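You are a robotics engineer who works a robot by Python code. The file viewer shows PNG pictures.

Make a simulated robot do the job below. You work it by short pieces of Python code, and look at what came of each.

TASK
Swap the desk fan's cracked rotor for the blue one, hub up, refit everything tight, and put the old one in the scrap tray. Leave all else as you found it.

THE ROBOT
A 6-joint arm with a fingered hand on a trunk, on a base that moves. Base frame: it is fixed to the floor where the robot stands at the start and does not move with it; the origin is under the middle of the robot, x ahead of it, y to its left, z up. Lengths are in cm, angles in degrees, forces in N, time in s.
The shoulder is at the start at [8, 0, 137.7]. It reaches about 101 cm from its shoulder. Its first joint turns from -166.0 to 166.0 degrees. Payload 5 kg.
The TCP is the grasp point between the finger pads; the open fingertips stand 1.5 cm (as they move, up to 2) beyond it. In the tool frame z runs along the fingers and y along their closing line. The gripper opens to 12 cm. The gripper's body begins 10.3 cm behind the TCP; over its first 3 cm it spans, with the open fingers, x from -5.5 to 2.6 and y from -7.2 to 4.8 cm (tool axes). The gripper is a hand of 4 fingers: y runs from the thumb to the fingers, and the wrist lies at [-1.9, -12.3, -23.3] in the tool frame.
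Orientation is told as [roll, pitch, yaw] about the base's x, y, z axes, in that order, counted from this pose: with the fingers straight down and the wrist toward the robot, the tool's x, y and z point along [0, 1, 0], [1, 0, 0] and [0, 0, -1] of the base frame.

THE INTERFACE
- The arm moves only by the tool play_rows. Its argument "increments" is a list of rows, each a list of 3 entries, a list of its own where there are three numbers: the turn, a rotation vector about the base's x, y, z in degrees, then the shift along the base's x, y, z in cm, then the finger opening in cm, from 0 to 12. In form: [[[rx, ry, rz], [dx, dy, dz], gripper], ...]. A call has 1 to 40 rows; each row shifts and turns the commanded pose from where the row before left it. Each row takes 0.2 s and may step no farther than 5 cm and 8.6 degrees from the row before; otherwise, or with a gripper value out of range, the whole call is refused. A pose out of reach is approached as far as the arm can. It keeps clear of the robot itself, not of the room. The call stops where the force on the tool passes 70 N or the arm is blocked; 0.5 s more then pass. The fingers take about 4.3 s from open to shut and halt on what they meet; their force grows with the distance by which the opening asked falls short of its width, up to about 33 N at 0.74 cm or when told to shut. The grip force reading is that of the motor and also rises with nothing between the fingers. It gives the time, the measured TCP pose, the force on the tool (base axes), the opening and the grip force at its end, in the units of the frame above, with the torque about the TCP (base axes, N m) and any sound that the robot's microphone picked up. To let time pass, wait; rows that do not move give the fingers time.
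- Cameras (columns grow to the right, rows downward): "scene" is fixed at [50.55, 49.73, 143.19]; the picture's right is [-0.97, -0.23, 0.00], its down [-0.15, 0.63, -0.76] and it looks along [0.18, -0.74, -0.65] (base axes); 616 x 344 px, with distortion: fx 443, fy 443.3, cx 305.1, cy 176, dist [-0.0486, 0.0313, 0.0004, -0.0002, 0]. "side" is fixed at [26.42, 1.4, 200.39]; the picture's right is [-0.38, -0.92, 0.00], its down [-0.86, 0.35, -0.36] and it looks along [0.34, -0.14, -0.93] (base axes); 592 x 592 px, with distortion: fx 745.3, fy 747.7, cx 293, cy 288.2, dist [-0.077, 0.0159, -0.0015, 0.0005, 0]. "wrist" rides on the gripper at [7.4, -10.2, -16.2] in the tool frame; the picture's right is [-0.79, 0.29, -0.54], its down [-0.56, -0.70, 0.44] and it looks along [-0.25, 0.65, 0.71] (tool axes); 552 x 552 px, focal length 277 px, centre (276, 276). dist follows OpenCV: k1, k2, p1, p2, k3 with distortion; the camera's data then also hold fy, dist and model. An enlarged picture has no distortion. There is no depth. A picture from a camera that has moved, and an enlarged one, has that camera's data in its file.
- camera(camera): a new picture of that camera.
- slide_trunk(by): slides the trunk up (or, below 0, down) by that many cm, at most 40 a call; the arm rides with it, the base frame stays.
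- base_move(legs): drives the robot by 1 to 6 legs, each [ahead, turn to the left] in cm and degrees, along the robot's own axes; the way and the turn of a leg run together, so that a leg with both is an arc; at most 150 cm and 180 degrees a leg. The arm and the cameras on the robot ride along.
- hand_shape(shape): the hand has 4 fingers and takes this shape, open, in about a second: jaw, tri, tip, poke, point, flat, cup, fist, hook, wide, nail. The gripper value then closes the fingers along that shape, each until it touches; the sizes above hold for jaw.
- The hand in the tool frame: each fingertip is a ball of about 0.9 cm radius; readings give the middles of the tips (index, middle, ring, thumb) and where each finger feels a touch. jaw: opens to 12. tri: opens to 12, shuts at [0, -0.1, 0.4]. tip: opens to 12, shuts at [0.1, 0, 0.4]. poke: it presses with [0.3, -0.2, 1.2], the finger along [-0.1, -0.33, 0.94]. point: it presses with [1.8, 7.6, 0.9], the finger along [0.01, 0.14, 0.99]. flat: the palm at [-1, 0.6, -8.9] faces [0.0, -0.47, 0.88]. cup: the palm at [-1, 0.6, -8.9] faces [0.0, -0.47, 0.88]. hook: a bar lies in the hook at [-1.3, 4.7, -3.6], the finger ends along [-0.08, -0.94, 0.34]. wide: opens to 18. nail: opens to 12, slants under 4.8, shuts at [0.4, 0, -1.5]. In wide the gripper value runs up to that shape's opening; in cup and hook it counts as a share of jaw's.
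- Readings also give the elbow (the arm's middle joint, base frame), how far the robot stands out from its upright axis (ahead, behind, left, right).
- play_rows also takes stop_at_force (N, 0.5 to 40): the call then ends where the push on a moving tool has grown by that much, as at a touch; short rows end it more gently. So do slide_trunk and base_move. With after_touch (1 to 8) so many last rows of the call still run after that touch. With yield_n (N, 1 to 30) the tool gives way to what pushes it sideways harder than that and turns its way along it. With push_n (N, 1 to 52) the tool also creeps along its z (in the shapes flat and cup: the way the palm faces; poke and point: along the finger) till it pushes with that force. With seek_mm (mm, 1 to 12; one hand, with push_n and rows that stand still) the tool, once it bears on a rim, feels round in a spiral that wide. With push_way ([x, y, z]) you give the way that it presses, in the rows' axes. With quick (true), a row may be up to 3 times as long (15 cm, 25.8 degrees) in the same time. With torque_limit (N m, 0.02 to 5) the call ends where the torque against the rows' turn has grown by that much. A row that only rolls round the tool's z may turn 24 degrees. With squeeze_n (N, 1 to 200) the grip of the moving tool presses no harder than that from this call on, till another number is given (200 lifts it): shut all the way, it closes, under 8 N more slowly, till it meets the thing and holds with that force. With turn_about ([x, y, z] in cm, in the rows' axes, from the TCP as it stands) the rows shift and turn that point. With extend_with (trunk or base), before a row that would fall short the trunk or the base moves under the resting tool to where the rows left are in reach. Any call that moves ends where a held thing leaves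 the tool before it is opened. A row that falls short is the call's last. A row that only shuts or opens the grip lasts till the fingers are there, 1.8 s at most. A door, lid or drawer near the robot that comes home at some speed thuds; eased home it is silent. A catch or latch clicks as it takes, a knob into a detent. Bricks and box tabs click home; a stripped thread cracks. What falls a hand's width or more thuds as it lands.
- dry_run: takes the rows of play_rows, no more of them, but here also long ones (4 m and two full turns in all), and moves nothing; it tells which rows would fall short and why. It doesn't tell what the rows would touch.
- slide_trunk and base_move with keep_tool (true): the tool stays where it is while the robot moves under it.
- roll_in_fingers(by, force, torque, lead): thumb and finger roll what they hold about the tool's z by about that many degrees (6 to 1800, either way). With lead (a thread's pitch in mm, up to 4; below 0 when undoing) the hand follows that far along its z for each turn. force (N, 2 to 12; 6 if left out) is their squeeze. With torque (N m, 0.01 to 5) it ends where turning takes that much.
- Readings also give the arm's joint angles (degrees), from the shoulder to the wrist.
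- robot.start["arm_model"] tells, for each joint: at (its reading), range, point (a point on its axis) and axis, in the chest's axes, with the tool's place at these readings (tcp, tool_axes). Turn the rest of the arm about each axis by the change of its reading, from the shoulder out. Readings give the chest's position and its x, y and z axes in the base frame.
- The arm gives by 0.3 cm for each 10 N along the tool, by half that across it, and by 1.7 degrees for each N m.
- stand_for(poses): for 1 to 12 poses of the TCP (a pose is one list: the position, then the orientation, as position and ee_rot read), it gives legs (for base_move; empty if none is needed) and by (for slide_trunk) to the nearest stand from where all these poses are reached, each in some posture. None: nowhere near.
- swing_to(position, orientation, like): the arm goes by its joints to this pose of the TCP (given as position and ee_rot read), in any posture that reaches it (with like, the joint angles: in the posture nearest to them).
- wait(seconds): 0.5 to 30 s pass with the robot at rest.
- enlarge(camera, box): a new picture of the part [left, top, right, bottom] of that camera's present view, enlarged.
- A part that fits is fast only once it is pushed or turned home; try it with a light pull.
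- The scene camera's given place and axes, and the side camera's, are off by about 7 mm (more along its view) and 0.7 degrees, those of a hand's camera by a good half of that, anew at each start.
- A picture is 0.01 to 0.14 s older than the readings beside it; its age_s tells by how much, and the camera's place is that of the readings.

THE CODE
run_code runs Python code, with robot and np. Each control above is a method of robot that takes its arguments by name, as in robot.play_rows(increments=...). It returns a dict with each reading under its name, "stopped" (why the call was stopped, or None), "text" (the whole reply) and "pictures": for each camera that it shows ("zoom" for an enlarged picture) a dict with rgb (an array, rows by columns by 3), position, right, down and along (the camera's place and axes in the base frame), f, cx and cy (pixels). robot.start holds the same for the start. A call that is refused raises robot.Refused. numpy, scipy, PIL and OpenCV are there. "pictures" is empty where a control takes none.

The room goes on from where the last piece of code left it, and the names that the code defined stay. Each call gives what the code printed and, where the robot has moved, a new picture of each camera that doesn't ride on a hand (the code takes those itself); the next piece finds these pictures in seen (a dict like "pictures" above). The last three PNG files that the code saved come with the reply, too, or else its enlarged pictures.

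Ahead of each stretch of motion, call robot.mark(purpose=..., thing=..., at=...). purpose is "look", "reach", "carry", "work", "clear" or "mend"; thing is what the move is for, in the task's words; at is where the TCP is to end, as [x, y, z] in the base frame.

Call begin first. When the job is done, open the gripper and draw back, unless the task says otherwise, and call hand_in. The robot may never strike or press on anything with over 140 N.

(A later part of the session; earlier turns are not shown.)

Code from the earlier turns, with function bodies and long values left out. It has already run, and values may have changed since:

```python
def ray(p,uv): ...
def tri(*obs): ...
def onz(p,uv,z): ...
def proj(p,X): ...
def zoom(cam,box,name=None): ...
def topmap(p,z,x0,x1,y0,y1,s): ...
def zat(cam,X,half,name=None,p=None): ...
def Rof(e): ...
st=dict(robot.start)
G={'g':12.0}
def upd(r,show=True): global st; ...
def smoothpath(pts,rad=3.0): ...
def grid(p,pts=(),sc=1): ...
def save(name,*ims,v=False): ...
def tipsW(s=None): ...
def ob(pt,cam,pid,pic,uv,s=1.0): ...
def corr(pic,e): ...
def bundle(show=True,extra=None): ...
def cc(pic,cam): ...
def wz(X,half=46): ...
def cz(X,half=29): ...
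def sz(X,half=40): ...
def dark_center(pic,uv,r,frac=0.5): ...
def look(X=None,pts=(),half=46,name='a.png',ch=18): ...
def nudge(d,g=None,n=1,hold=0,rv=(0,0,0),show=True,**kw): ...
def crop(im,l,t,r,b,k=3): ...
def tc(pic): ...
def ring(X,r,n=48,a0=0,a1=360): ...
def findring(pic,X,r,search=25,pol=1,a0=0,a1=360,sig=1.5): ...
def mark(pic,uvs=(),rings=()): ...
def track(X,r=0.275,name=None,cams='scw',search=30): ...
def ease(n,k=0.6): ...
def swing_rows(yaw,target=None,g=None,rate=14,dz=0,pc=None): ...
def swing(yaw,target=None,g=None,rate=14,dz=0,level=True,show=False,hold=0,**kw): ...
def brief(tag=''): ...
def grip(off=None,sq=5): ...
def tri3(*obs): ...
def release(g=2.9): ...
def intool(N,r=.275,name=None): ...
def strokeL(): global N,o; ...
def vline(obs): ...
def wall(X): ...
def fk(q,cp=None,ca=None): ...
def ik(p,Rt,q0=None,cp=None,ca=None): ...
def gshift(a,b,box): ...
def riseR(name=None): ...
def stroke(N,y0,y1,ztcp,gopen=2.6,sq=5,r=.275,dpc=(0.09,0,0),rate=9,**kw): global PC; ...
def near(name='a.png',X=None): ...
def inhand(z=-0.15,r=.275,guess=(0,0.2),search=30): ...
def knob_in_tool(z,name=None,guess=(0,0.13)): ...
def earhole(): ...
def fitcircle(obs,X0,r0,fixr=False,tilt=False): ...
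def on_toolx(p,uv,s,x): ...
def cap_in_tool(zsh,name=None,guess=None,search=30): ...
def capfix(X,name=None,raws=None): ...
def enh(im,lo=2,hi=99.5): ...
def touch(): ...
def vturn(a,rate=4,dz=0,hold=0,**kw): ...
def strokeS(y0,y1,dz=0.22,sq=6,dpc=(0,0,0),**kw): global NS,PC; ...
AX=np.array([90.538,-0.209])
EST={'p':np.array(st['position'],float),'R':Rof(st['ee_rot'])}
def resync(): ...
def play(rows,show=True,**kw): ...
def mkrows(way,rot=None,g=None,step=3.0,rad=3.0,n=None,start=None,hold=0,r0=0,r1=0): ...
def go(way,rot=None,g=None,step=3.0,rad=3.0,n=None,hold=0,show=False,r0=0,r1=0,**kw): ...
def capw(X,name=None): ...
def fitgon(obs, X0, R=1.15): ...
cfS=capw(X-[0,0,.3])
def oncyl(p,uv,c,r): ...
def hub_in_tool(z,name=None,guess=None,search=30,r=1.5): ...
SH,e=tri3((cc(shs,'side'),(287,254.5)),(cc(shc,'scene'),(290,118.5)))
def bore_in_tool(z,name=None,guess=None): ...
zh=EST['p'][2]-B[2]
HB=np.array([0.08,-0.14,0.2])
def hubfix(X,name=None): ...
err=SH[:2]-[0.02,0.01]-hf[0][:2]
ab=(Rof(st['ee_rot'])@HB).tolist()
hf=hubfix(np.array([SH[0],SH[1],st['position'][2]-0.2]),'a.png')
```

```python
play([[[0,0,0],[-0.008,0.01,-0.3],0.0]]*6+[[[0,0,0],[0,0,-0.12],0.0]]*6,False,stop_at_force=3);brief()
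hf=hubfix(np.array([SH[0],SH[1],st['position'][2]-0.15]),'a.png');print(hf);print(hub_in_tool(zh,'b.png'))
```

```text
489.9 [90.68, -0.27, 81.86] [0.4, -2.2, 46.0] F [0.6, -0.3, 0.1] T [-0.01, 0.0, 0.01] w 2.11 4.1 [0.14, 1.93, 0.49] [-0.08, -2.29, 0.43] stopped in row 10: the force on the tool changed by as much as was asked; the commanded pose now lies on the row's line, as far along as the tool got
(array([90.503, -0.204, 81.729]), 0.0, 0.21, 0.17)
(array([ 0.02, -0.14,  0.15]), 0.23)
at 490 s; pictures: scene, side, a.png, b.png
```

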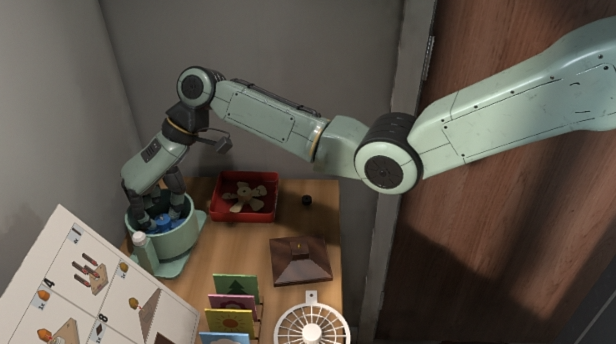

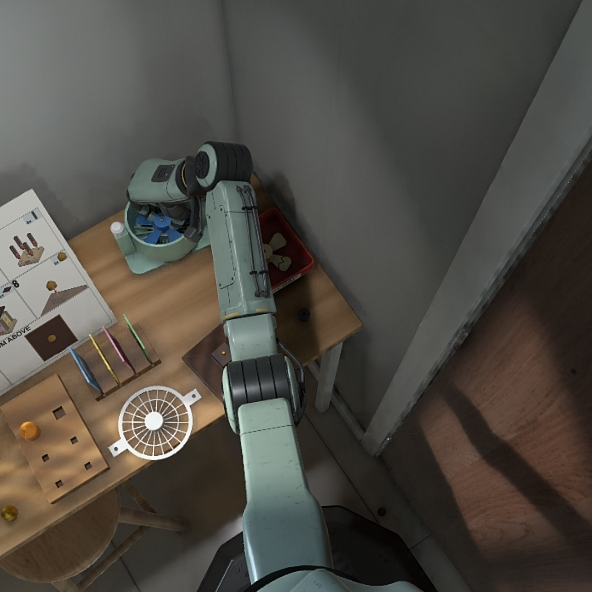

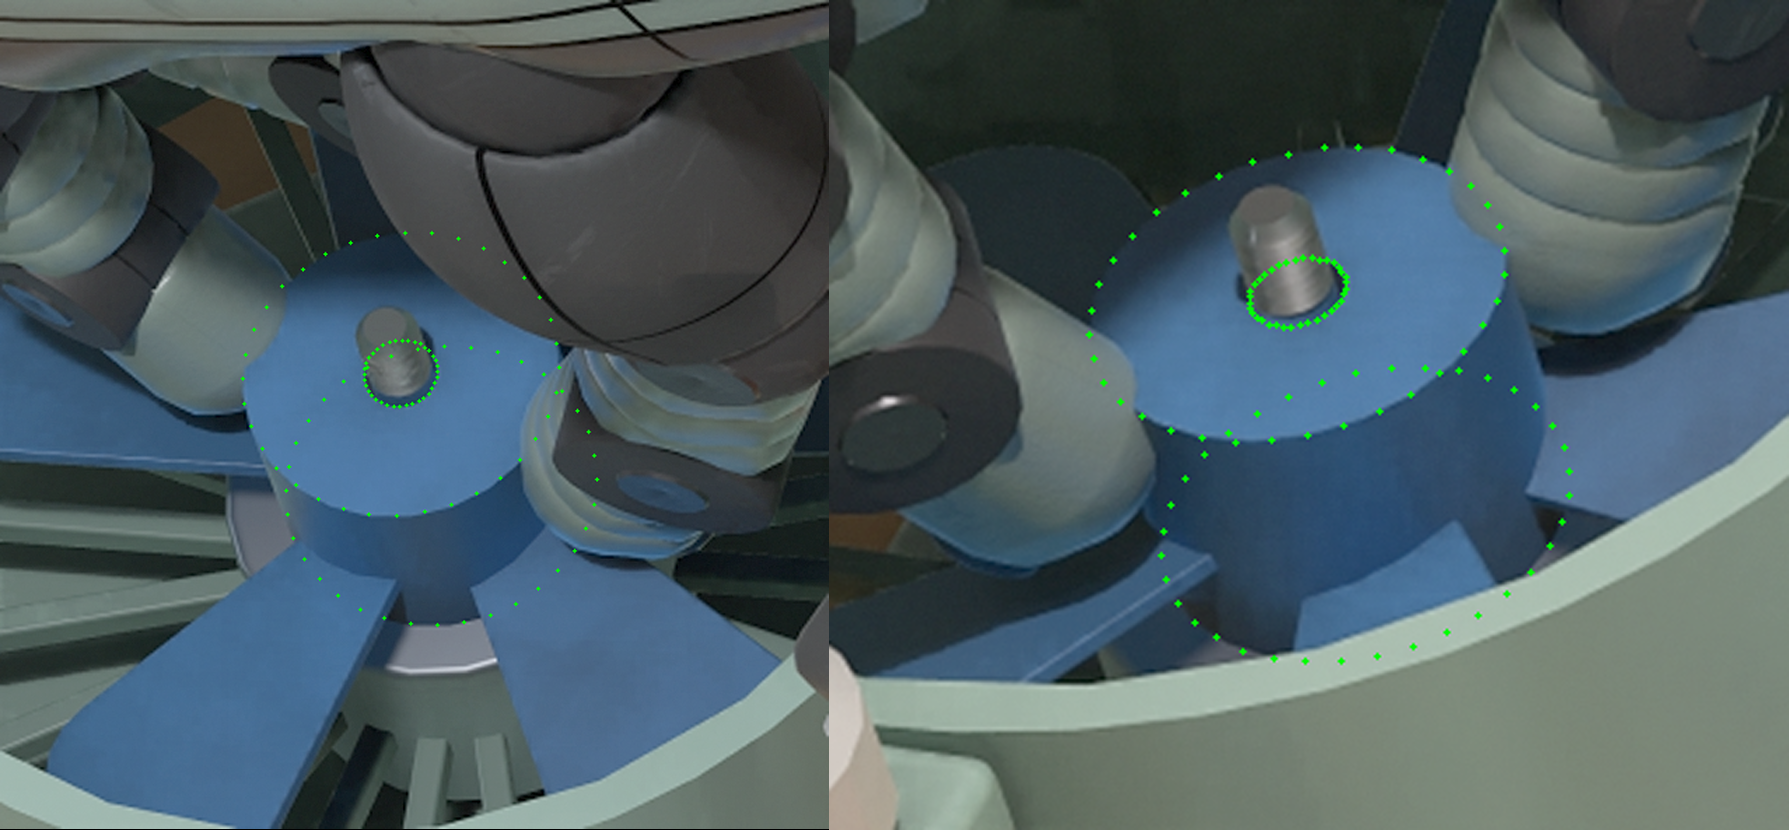

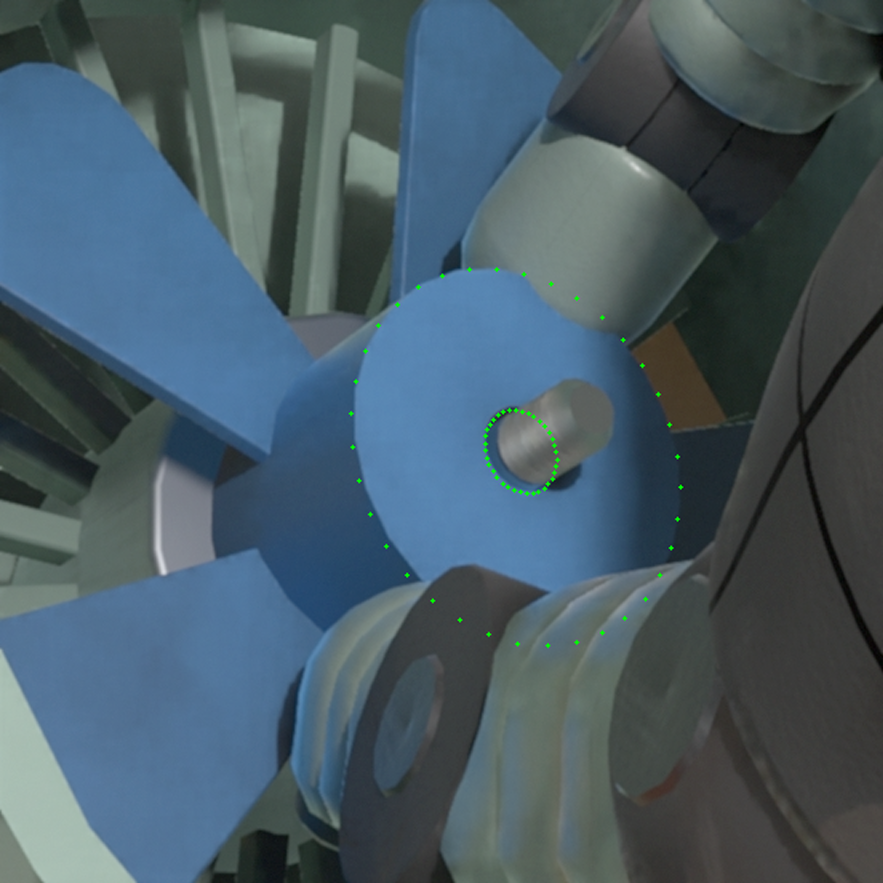

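```python
robot.mark(purpose='clear',thing="blue rotor",at=[90.6,-0.2,88.5])
release(3.7);brief();print(hubfix(np.array([SH[0],SH[1],81.7])))
p=EST['p'].copy();go([[p[0],p[1],88.2],[90.3,2,89.2]],rot=[0,0,40],step=2.5,rad=1,r0=2);brief()
upd(robot.hand_shape(shape='tri'),False);G['g']=12.;PC=np.array([0.03,0.17,0])
NC=cfS[0];cf=capw(NC,'a.png');print(cf)
robot.mark(purpose='reach',thing="rotor's spinner cap",at=[90.1,7.5,85.45])
tg=NC-Rof([0,0,38])@PC
go([[tg[0],tg[1],89],[tg[0],tg[1],88]],rot=[0,0,38],g=2.7,n=14,rad=0.5);brief();assert st['width']<4
go([[tg[0],tg[1],NC[2]+0.08]],rot=[0,0,38],step=1,stop_at_force=3);brief()
off,q=cap_in_tool(EST['p'][2]-NC[2],'b.png');print(off,q,touch())
```

```text
491.4 [90.51, -0.18, 81.85] [0.4, -2.2, 46.0] F [0.48, 0.15, 0.29] T [-0.02, 0.01, -0.02] w 3.67 0.0 [0.01, 2.84, 0.51] [-0.02, -2.97, 0.32] 
(array([90.514, -0.211, 81.736]), 0.007, 0.22, 0.17)
 492.9 [90.27, 2.17, 89.25] [-0.1, 0.2, 39.8] F [0.1, 0.6, 0.4] T [0.04, 0.01, 0.0] w 3.66 0.0 [0.01, 2.84, 0.51] [-0.02, -2.97, 0.32] 
(array([90.13 ,  7.56 , 85.351]), 0.006, 0.3, 0.34)
 496.9 [90.01, 7.49, 88.07] [-0.1, 0.2, 38.4] F [0.3, -0.1, -0.4] T [-0.01, 0.03, 0.02] w 2.93 0.1 [1.09, 2.32, 0.46] [-0.01, -2.34, 0.28] 
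 498.3 [89.99, 7.53, 85.48] [-0.1, 0.2, 37.8] F [-0.5, -0.7, 2.4] T [-0.07, 0.02, -0.02] w 2.93 0.1 [1.09, 2.32, 0.46] [-0.01, -2.34, 0.28] 
[-0.11  0.25  0.09] 0.41 ['touch: [-, -, -, [-0.34, -2.74, 1.47]]']
at 498 s; pictures: scene, side, a.png, b.png
```

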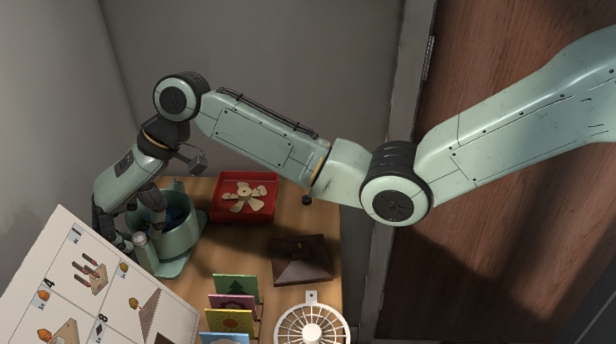

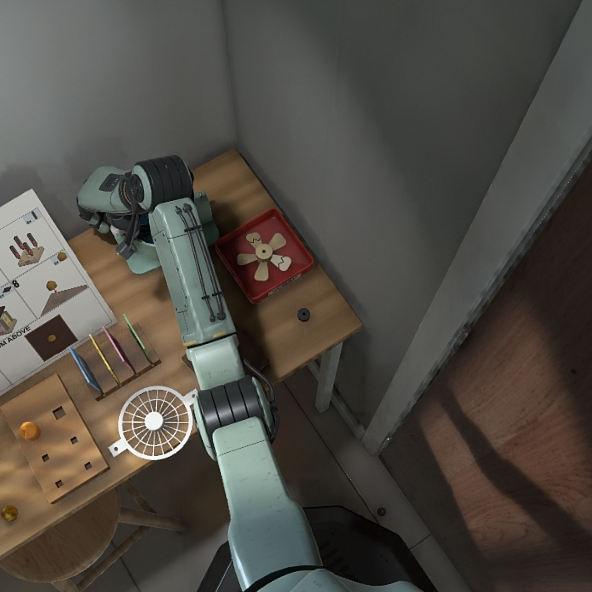

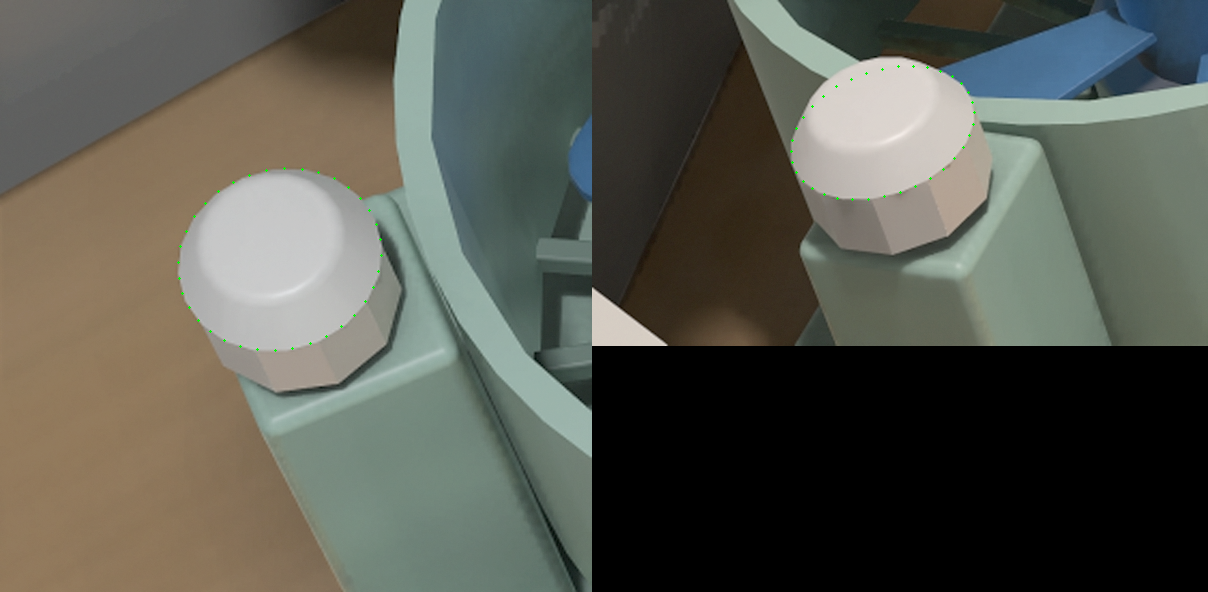

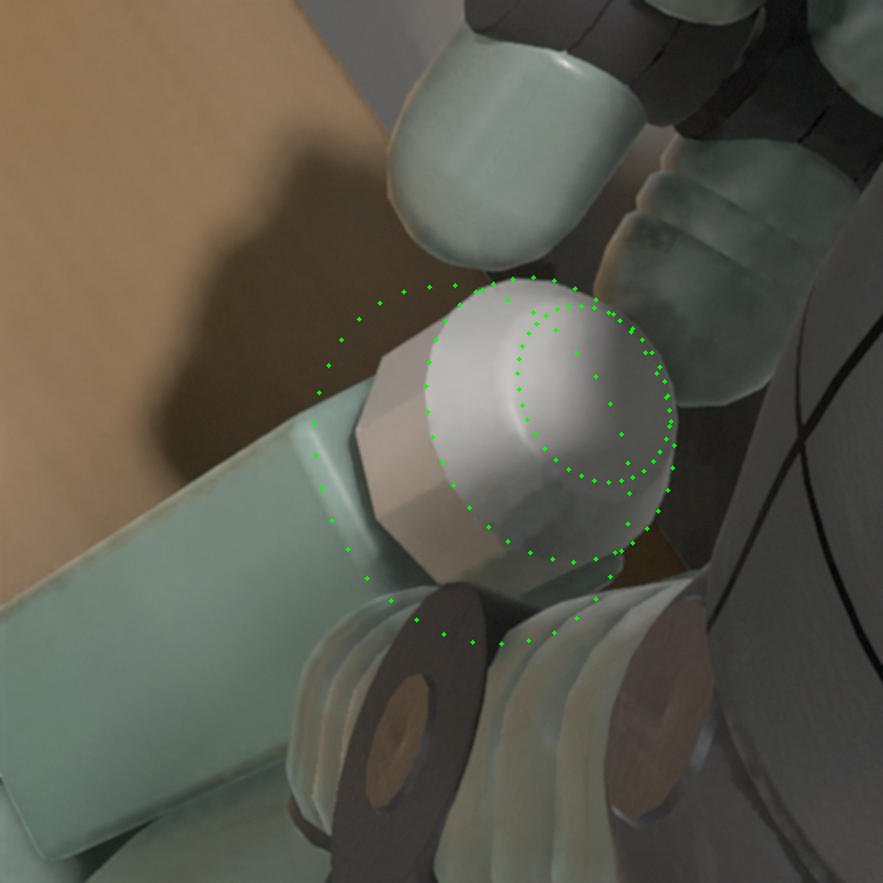

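```python
grip(PC+0.7*(off-PC),3.5);nudge([0,0,0],n=1,show=False);brief();print(touch());print(cap_in_tool(0.1))
robot.mark(purpose='carry',thing="rotor's spinner cap",at=[*SH[:2].round(1),83.3])
nudge([0,0,0.6],n=2,show=False);brief();print(touch());print(cap_in_tool(0.1,'b.png'));near()
```

```text
499.9 [89.99, 7.42, 85.48] [-0.1, 0.2, 37.8] F [-0.54, 0.08, 3.16] T [-0.03, 0.03, 0.03] w 1.35 3.3 [1.11, 1.61, 0.4] [-0.01, -1.88, 0.43] 
['touch: [[0.85, 0.9, 0.42], [-0.68, 0.87, 0.51], -, [-0.19, -1.4, 0.67]]']
(array([-0.05,  0.1 ,  0.1 ]), 0.25)
 500.8 [90.12, 7.57, 85.9] [-0.1, 0.2, 37.8] F [-0.4, 0.5, 0.0] T [-0.04, -0.02, -0.02] w 1.35 3.5 [1.11, 1.61, 0.4] [-0.01, -1.88, 0.43] 
['touch: [[0.78, 0.9, 0.6], [-0.67, 0.95, 0.56], -, [-0.04, -1.15, 0.41]]']
(array([-0.05,  0.08,  0.1 ]), 0.25)
at 501 s; pictures: scene, side, b.png, a.png
```

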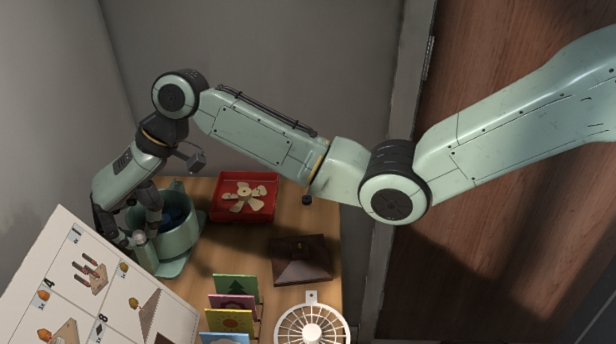

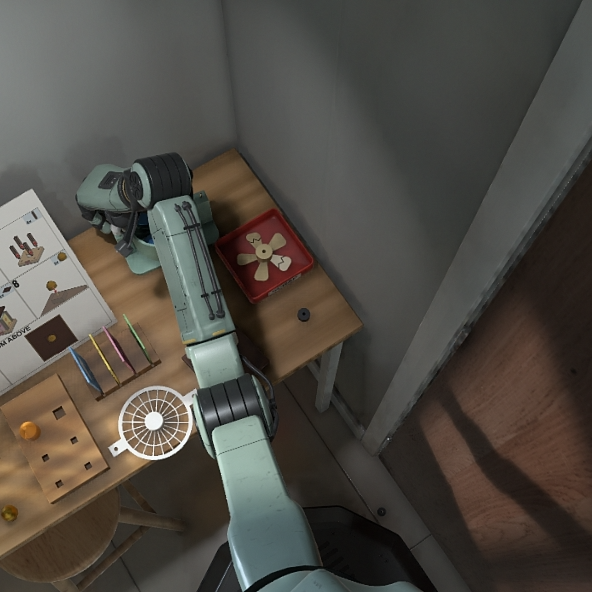

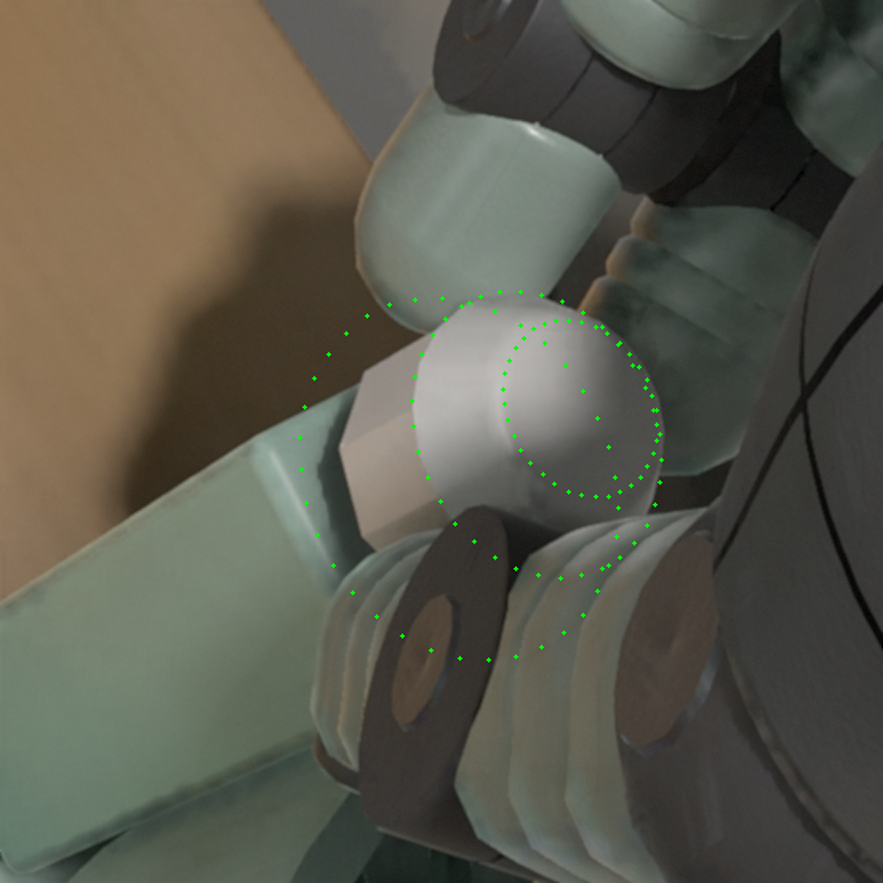

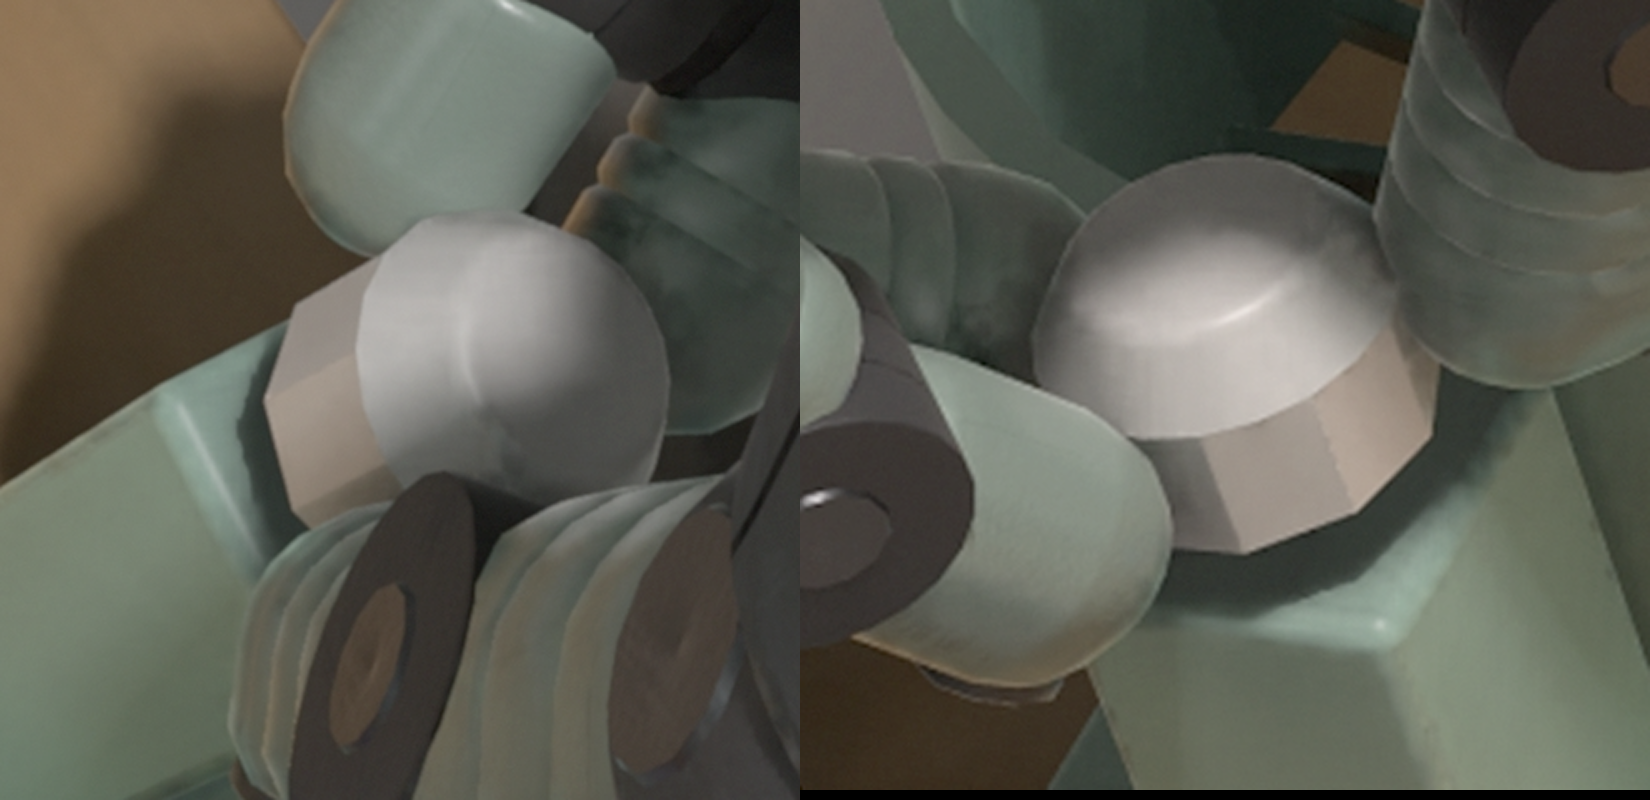

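```python
HC=np.array([-0.05,0.08,0.1]);Rg=Rof([0,0,58]);tg=np.array([SH[0],SH[1],84.25])-Rg@HC;p=EST['p'].copy()
go([[p[0],p[1],87.6],[tg[0],tg[1],87.2],tg],rot=Rg,step=1.5,rad=[0.8,1.2],r0=2,r1=2);brief();print(touch());print(cap_in_tool(0.1,'b.png'))
X=np.array([SH[0],SH[1],84.25]);cf=capw(X,'c.png');print(cf,SH)
ps,pc=cc(sz(X-[0,0,.8],18),'side'),cc(cz(X-[0,0,.8],13),'scene')
save('a.png',crop(grid(ps),150,140,450,440,3),crop(grid(pc),160,20,460,320,3))
```

```text
503.3 [90.56, -0.21, 84.4] [0.2, -0.2, 58.0] F [0.1, -0.2, 0.1] T [0.02, 0.01, 0.02] w 1.46 3.2 [1.1, 1.52, 0.53] [0.04, -1.77, 0.29] 
['touch: [[0.75, 1.06, 0.46], [-0.53, 0.99, 0.33], -, [0.05, -0.99, 0.47]]']
(array([-0.01,  0.16,  0.1 ]), 0.28)
(array([90.562, -0.241, 84.406]), 0.008, 0.23, 0.27) [90.52564877 -0.21010858 82.64265457]
at 503 s; pictures: scene, side, b.png, c.png, a.png
```

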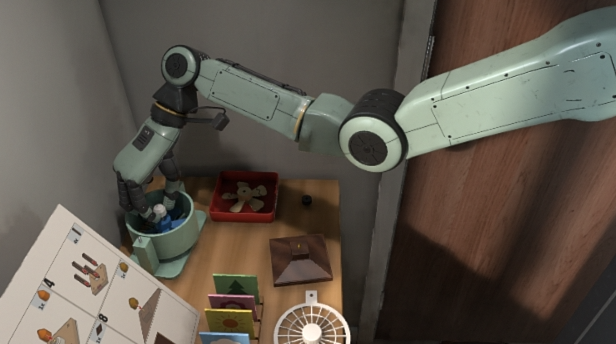

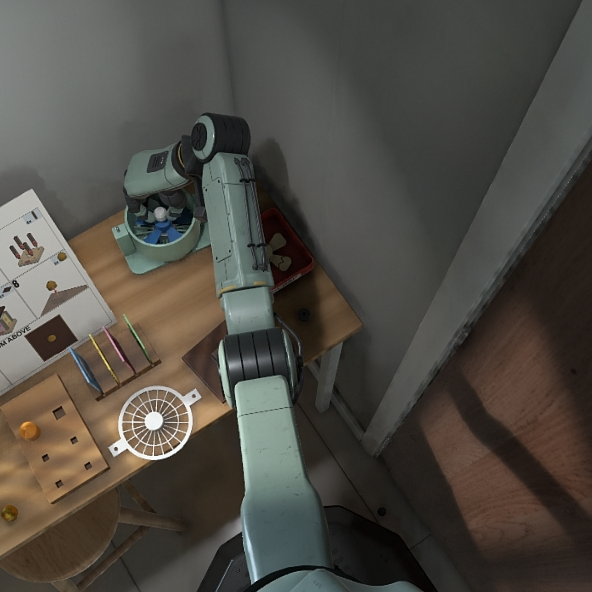

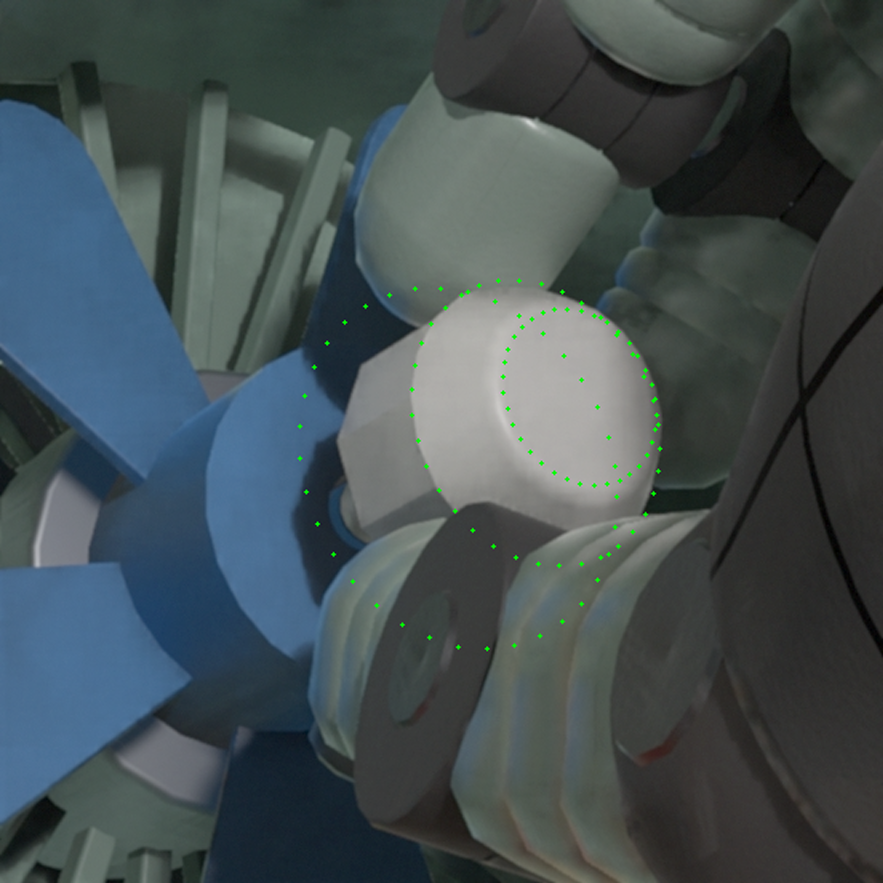

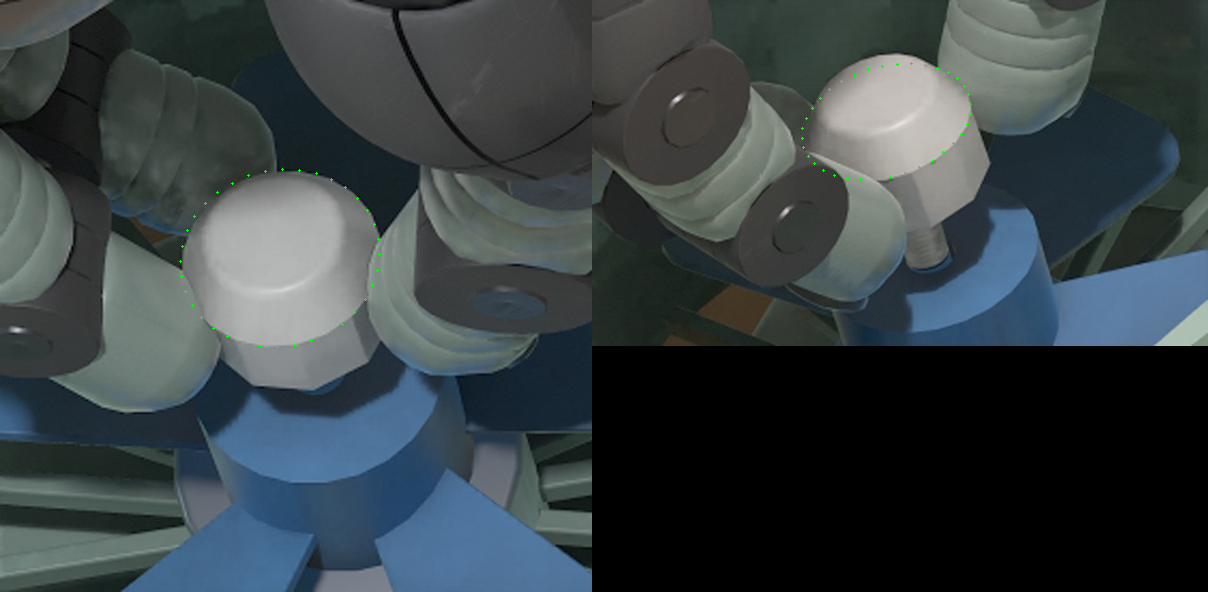

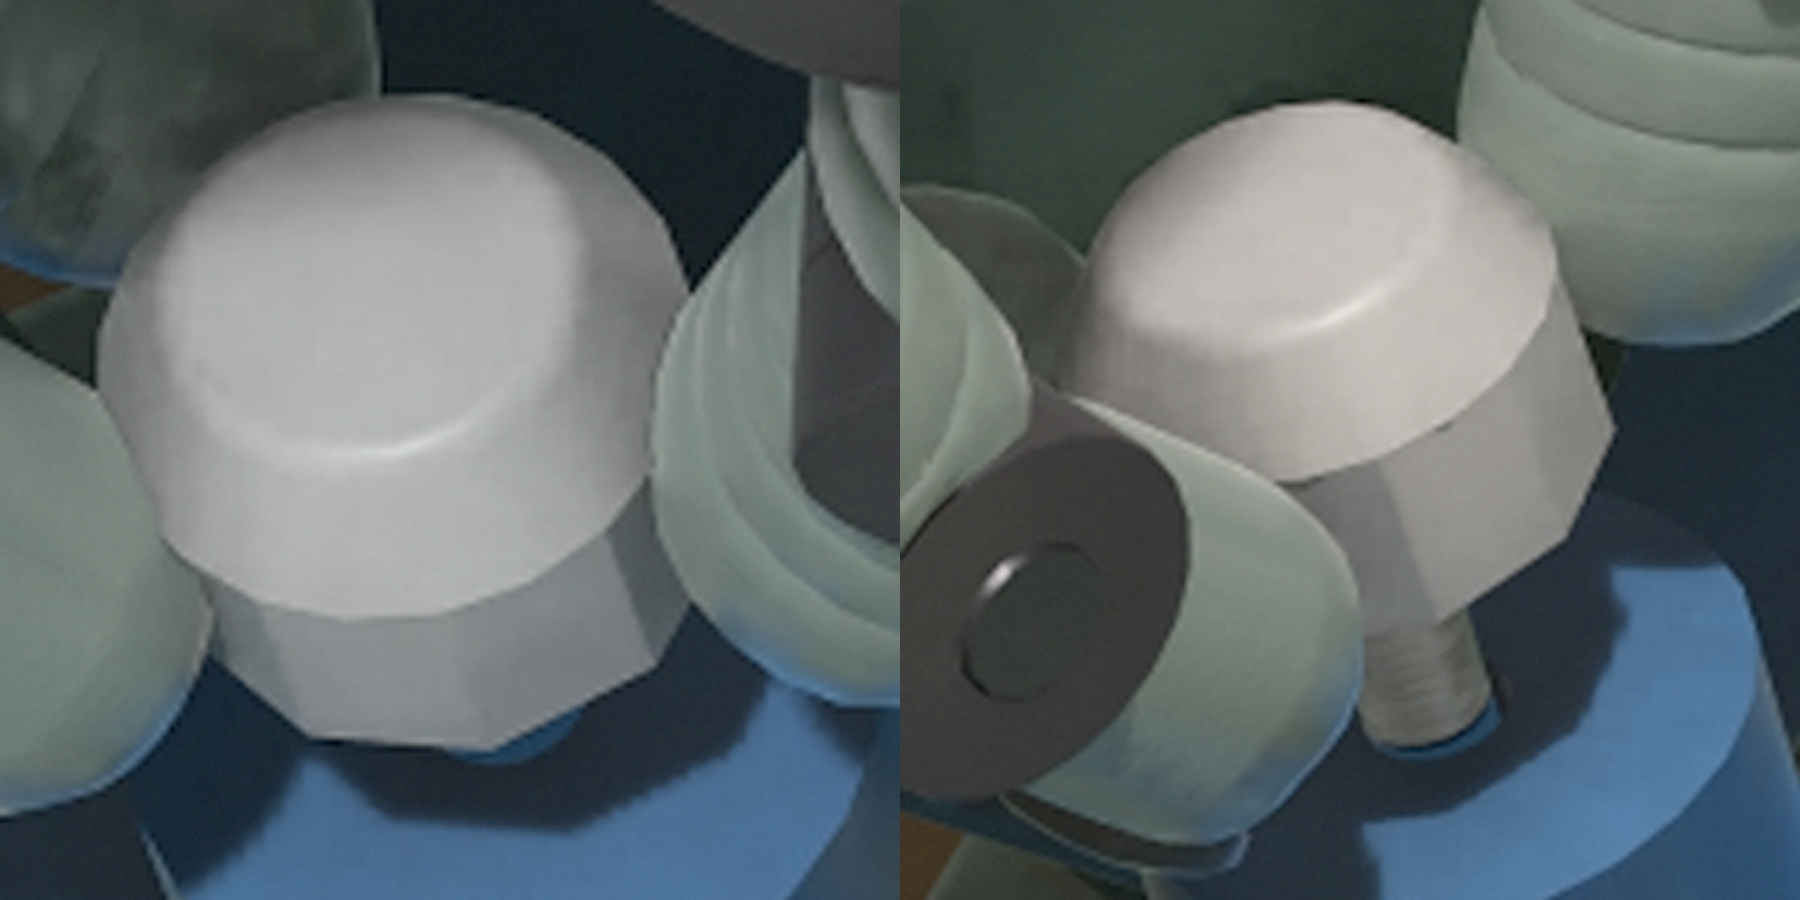

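```python
S_=lambda u,v:(150+u/3-.33,140+v/3-.33);C_=lambda u,v:(160+(u-900)/3-.33,20+v/3-.33)
obs=[(ps,S_(*uv),1.15,0) for uv in ((308,737),(490,750),(655,666))]+[(pc,C_(*uv),1.15,0) for uv in ((1436,622),(1566,538),(1615,430))]+[(ps,S_(368,290),0,1.77),(pc,C_(1282,222),0,1.77),(ps,S_(441,612),1.15,1.16),(ps,S_(607,528),1.15,1.16),(pc,C_(1380,460),1.15,1.16),(pc,C_(1510,373),1.15,1.16)]
F=fitgon(obs,cf[0]-[0,0,1.16]);print(F);err=SH[:2]+[.005,0]-F[0][:2];print(err);assert np.abs(err).max()<0.2
play([[[0,0,0],[err[0],err[1],-0.3],0.0]]+[[[0,0,0],[0,0,-0.12],0.0]]*10,False,stop_at_force=1.8);brief();print(touch())
cf=capfix(np.array([SH[0],SH[1],st['position'][2]-.05]),'a.png');print(cf)
```

```text
(array([90.556, -0.272, 83.233]), array([-0.002,  0.017,  1.   ]), np.float64(26.4), np.float64(3.2))
[-0.02535123  0.06189142]
 505.5 [90.69, -0.2, 83.38] [0.1, -0.2, 58.0] F [-0.9, -0.7, -1.5] T [0.0, -0.04, -0.04] w 1.4 3.2 [1.12, 1.46, 0.54] [-0.03, -1.87, 0.4] stopped in row 9: the force on the tool changed by as much as was asked; the commanded pose now lies on the row's line, as far along as the tool got
['touch: [[0.83, 0.91, 0.41], [-0.61, 1.01, 0.51], -, [-0.07, -1.08, 0.38]]']
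(array([90.53 , -0.222, 83.166]), 0.004, 0.25, 0.3)
at 506 s; pictures: scene, side, a.png
```

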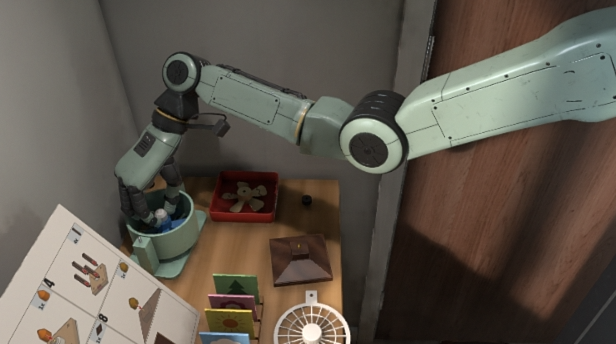

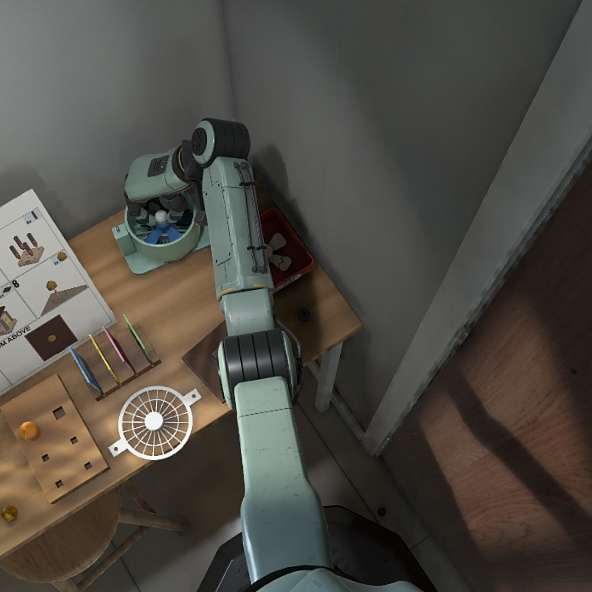

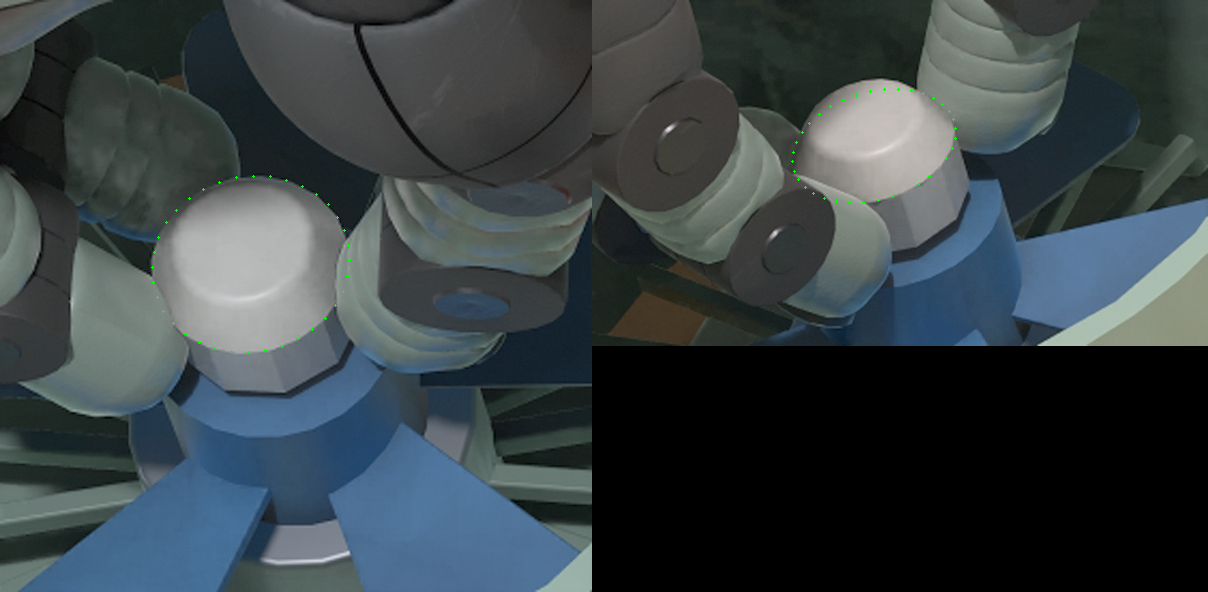

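```python
robot.mark(purpose='work',thing="rotor's spinner cap",at=[*SH[:2].round(1),83.05])
nudge([-0.04,-0.03,-0.15],n=1,show=False);brief()
PC=np.array([0,0.12,0]);swing(-66,rate=9,level=False,yield_n=1.5);brief();print(touch());print(cap_in_tool(0.1,'b.png'))
release(2.4);p=EST['p'].copy()
go([[p[0],p[1],87.3]],rot=[0,0,-30],step=2,r0=1);brief()
upd(robot.hand_shape(shape='tip'),False);G['g']=12.;PC=np.array([0.03,-0.05,0])
swing(62,[*AX,87.0],g=2.9,rate=6.5,hold=1);brief()
cf=capfix(cf[0],'a.png');print(cf)
```

```text
506.0 [90.66, -0.21, 83.35] [-0.1, -0.3, 57.8] F [1.6, -0.7, 0.4] T [0.01, -0.03, -0.01] w 1.41 3.2 [1.12, 1.46, 0.54] [-0.03, -1.87, 0.4] 
 509.2 [90.54, -0.09, 83.34] [1.2, 0.0, -65.6] F [-0.3, -0.5, 0.4] T [-0.07, 0.0, 0.03] w 1.42 2.9 [1.12, 1.46, 0.54] [0.02, -1.86, 0.25] 
['touch: [[0.75, 0.87, 0.44], [-0.77, 1.1, 1.05], -, [0.03, -1.0, 0.2]]']
(array([-0.05,  0.09,  0.1 ]), 0.2)
 512.6 [90.46, -0.08, 86.99] [0.0, 0.2, -30.1] F [-0.7, 0.0, -0.3] T [0.0, 0.02, 0.05] w 2.38 0.0 [1.21, 2.06, 0.49] [0.07, -2.22, 0.4] 
 517.2 [90.55, -0.26, 87.11] [0.2, 0.1, 62.0] F [0.7, 0.1, -1.4] T [-0.01, 0.0, 0.0] w 2.73 0.0 [0.11, 2.41, 0.51] [0.01, -2.55, 0.38] 
(array([90.534, -0.211, 83.126]), 0.004, 0.35, 0.41)
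at 517 s; pictures: scene, side, b.png, a.png
```

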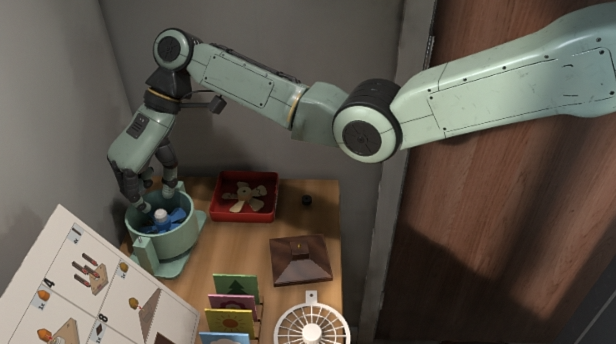

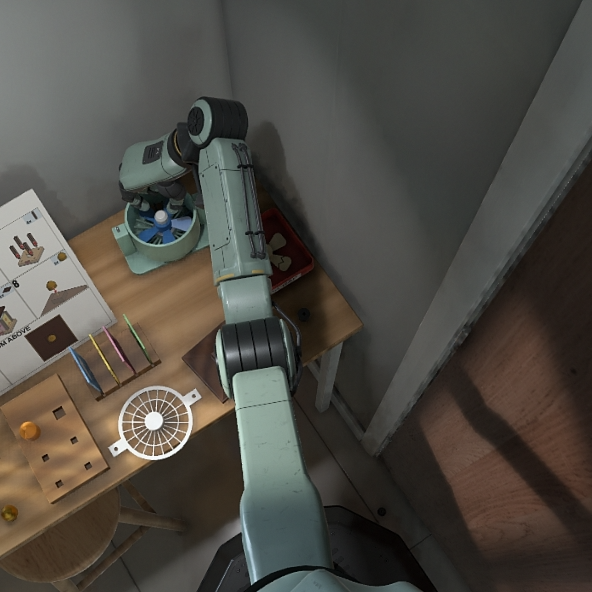

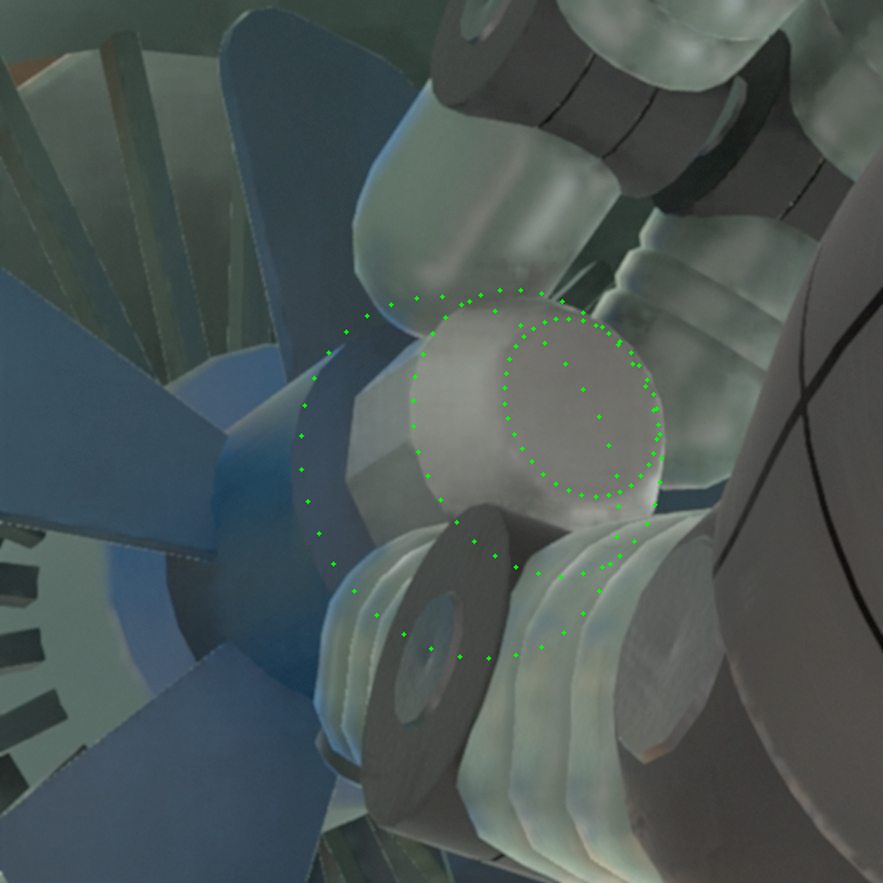

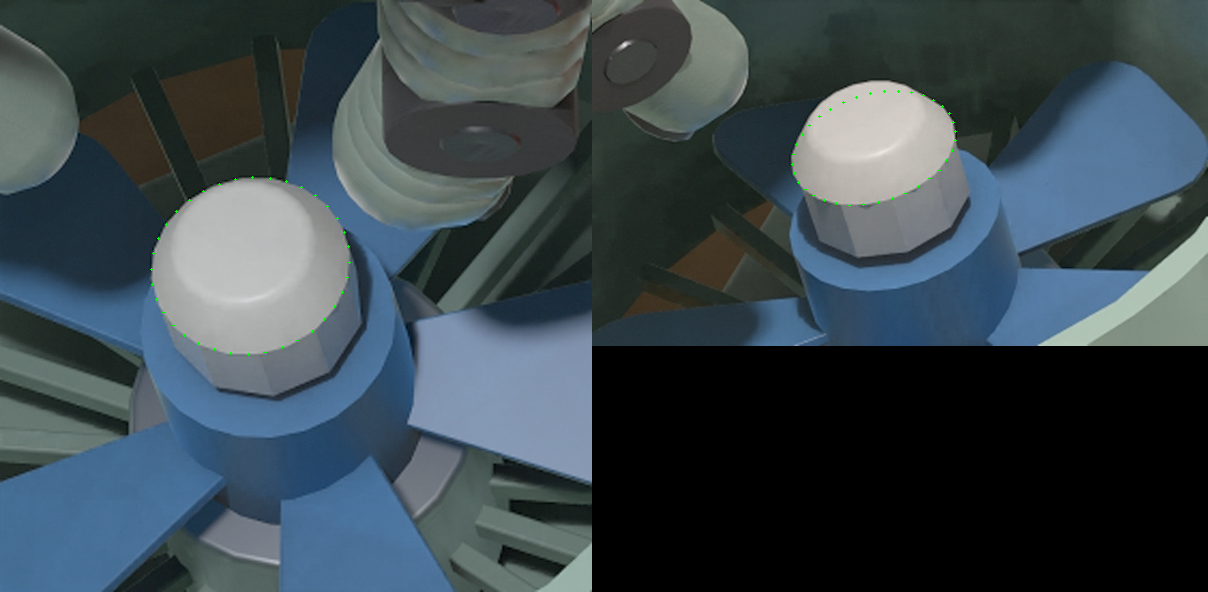

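```python
NS=cf[0];tg=NS+[0,0,0.12]-Rof([0,0,62])@PC
go([tg],rot=[0,0,62],step=1.5);brief()
def tightS(y0=62,y1=-68,sq=5,dz=0.12):
    global NS
    off,q=cap_in_tool(EST['p'][2]-NS[2]);assert q>0.15 and np.abs(off[:2]-PC[:2]).max()<0.5,(off,q)
    grip(PC+0.7*(off-PC),sq);assert not st['stopped'];z0=st['position'][2];t0=touch()
    swing(y1,rate=9,level=False,yield_n=1.5);brief('off %s z0 %s %s\n  '%(off,z0,t0));assert not st['stopped']
    release(2.9);swing(y0,[NS[0],NS[1],max(NS[2]+dz-.03,83.05)],g=2.9,rate=14);assert not st['stopped']
    cf=capfix(NS,'a.png');d=cf[0][2]-NS[2];print('  ',cf,round(d,3));assert cf[1]<0.05;NS=cf[0];return d
for i in range(8):
    d=tightS()
    if NS[2]<82.895 or d>-0.015: break
```

```text
518.4 [90.43, -0.18, 83.37] [0.4, 0.1, 61.9] F [0.9, 0.7, -0.6] T [0.01, 0.03, 0.01] w 2.73 0.1 [0.11, 2.41, 0.51] [0.01, -2.55, 0.38] 
off [-0.1   0.04  0.16] z0 83.46 ['touch: [[0.13, 1.14, 0.39], -, -, [0.03, -1.23, 0.23]]']
   522.6 [90.51, -0.3, 83.22] [0.8, 0.2, -68.3] F [-1.9, 0.4, -0.1] T [0.01, 0.01, 0.01] w 1.52 5.1 [0.25, 1.64, 0.57] [0.07, -1.94, 0.36] 
   (array([90.538, -0.211, 83.087]), 0.006, 0.36, 0.4) -0.039
off [ 0.03 -0.12  0.04] z0 83.16 ['touch: [[0.13, 1.02, 0.5], -, -, [0.09, -1.25, 0.18]]']
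   531.3 [90.47, -0.19, 83.09] [1.2, 0.4, -68.0] F [-1.9, -0.9, 0.3] T [-0.05, -0.02, 0.01] w 1.81 4.2 [0.24, 1.62, 0.49] [-0.05, -1.94, 0.26] 
   (array([90.539, -0.211, 83.053]), 0.007, 0.34, 0.41) -0.034
off [-0.08  0.02  0.1 ] z0 83.33 ['touch: [[0.0, 0.95, 0.48], -, -, [0.08, -1.24, 0.25]]']
   540.4 [90.41, -0.14, 83.36] [1.0, 0.2, -68.0] F [0.9, 0.0, 0.8] T [0.05, -0.01, 0.01] w 1.51 5.1 [0.26, 1.7, 0.53] [-0.14, -1.97, 0.45] 
   (array([90.539, -0.212, 83.015]), 0.006, 0.36, 0.39) -0.038
off [0.17 0.11 0.13] z0 82.97 ['touch: [[0.0, 1.11, 0.49], -, -, [0.07, -1.17, 0.37]]']
   548.8 [90.58, -0.23, 83.11] [1.3, 0.2, -68.2] F [-2.1, -0.4, 0.0] T [0.0, 0.03, 0.03] w 1.63 4.6 [0.08, 1.7, 0.46] [-0.09, -2.15, 0.26] 
   (array([90.54 , -0.211, 82.98 ]), 0.006, 0.33, 0.4) -0.035
off [-0.12 -0.01  0.11] z0 83.14 ['touch: [[0.18, 1.17, 0.44], -, -, [0.0, -1.13, 0.43]]']
   557.4 [90.44, -0.21, 83.04] [1.4, 0.2, -67.8] F [-2.4, 2.2, -0.1] T [0.04, 0.06, 0.02] w 2.16 4.9 [0.24, 1.83, 0.43] [0.08, -1.88, 0.31] 
   (array([90.539, -0.211, 82.95 ]), 0.006, 0.35, 0.4) -0.03
off [0.03 0.02 0.07] z0 83.1 ['touch: [[0.24, 1.06, 0.43], -, -, [0.05, -1.12, 0.07]]']
   566.4 [90.51, -0.32, 83.01] [1.6, 0.4, -67.7] F [-3.1, 1.0, 0.6] T [-0.04, -0.01, 0.0] w 1.94 5.6 [0.26, 1.74, 0.55] [-0.07, -1.97, 0.44] 
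   (array([90.543, -0.209, 82.911]), 0.008, 0.34, 0.4) -0.039
off [0.09 0.08 0.02] z0 83.05 ['touch: [[0.07, 1.13, 0.69], -, -, [0.08, -1.34, 0.47]]']
   574.8 [90.34, -0.33, 82.97] [1.3, 0.3, -67.9] F [-2.1, 0.2, -0.2] T [-0.04, 0.0, -0.02] w 1.62 5.0 [0.22, 1.66, 0.53] [-0.11, -2.09, 0.4] 
   (array([90.542, -0.211, 82.875]), 0.005, 0.35, 0.4) -0.036
at 579 s; pictures: scene, side, a.png
```

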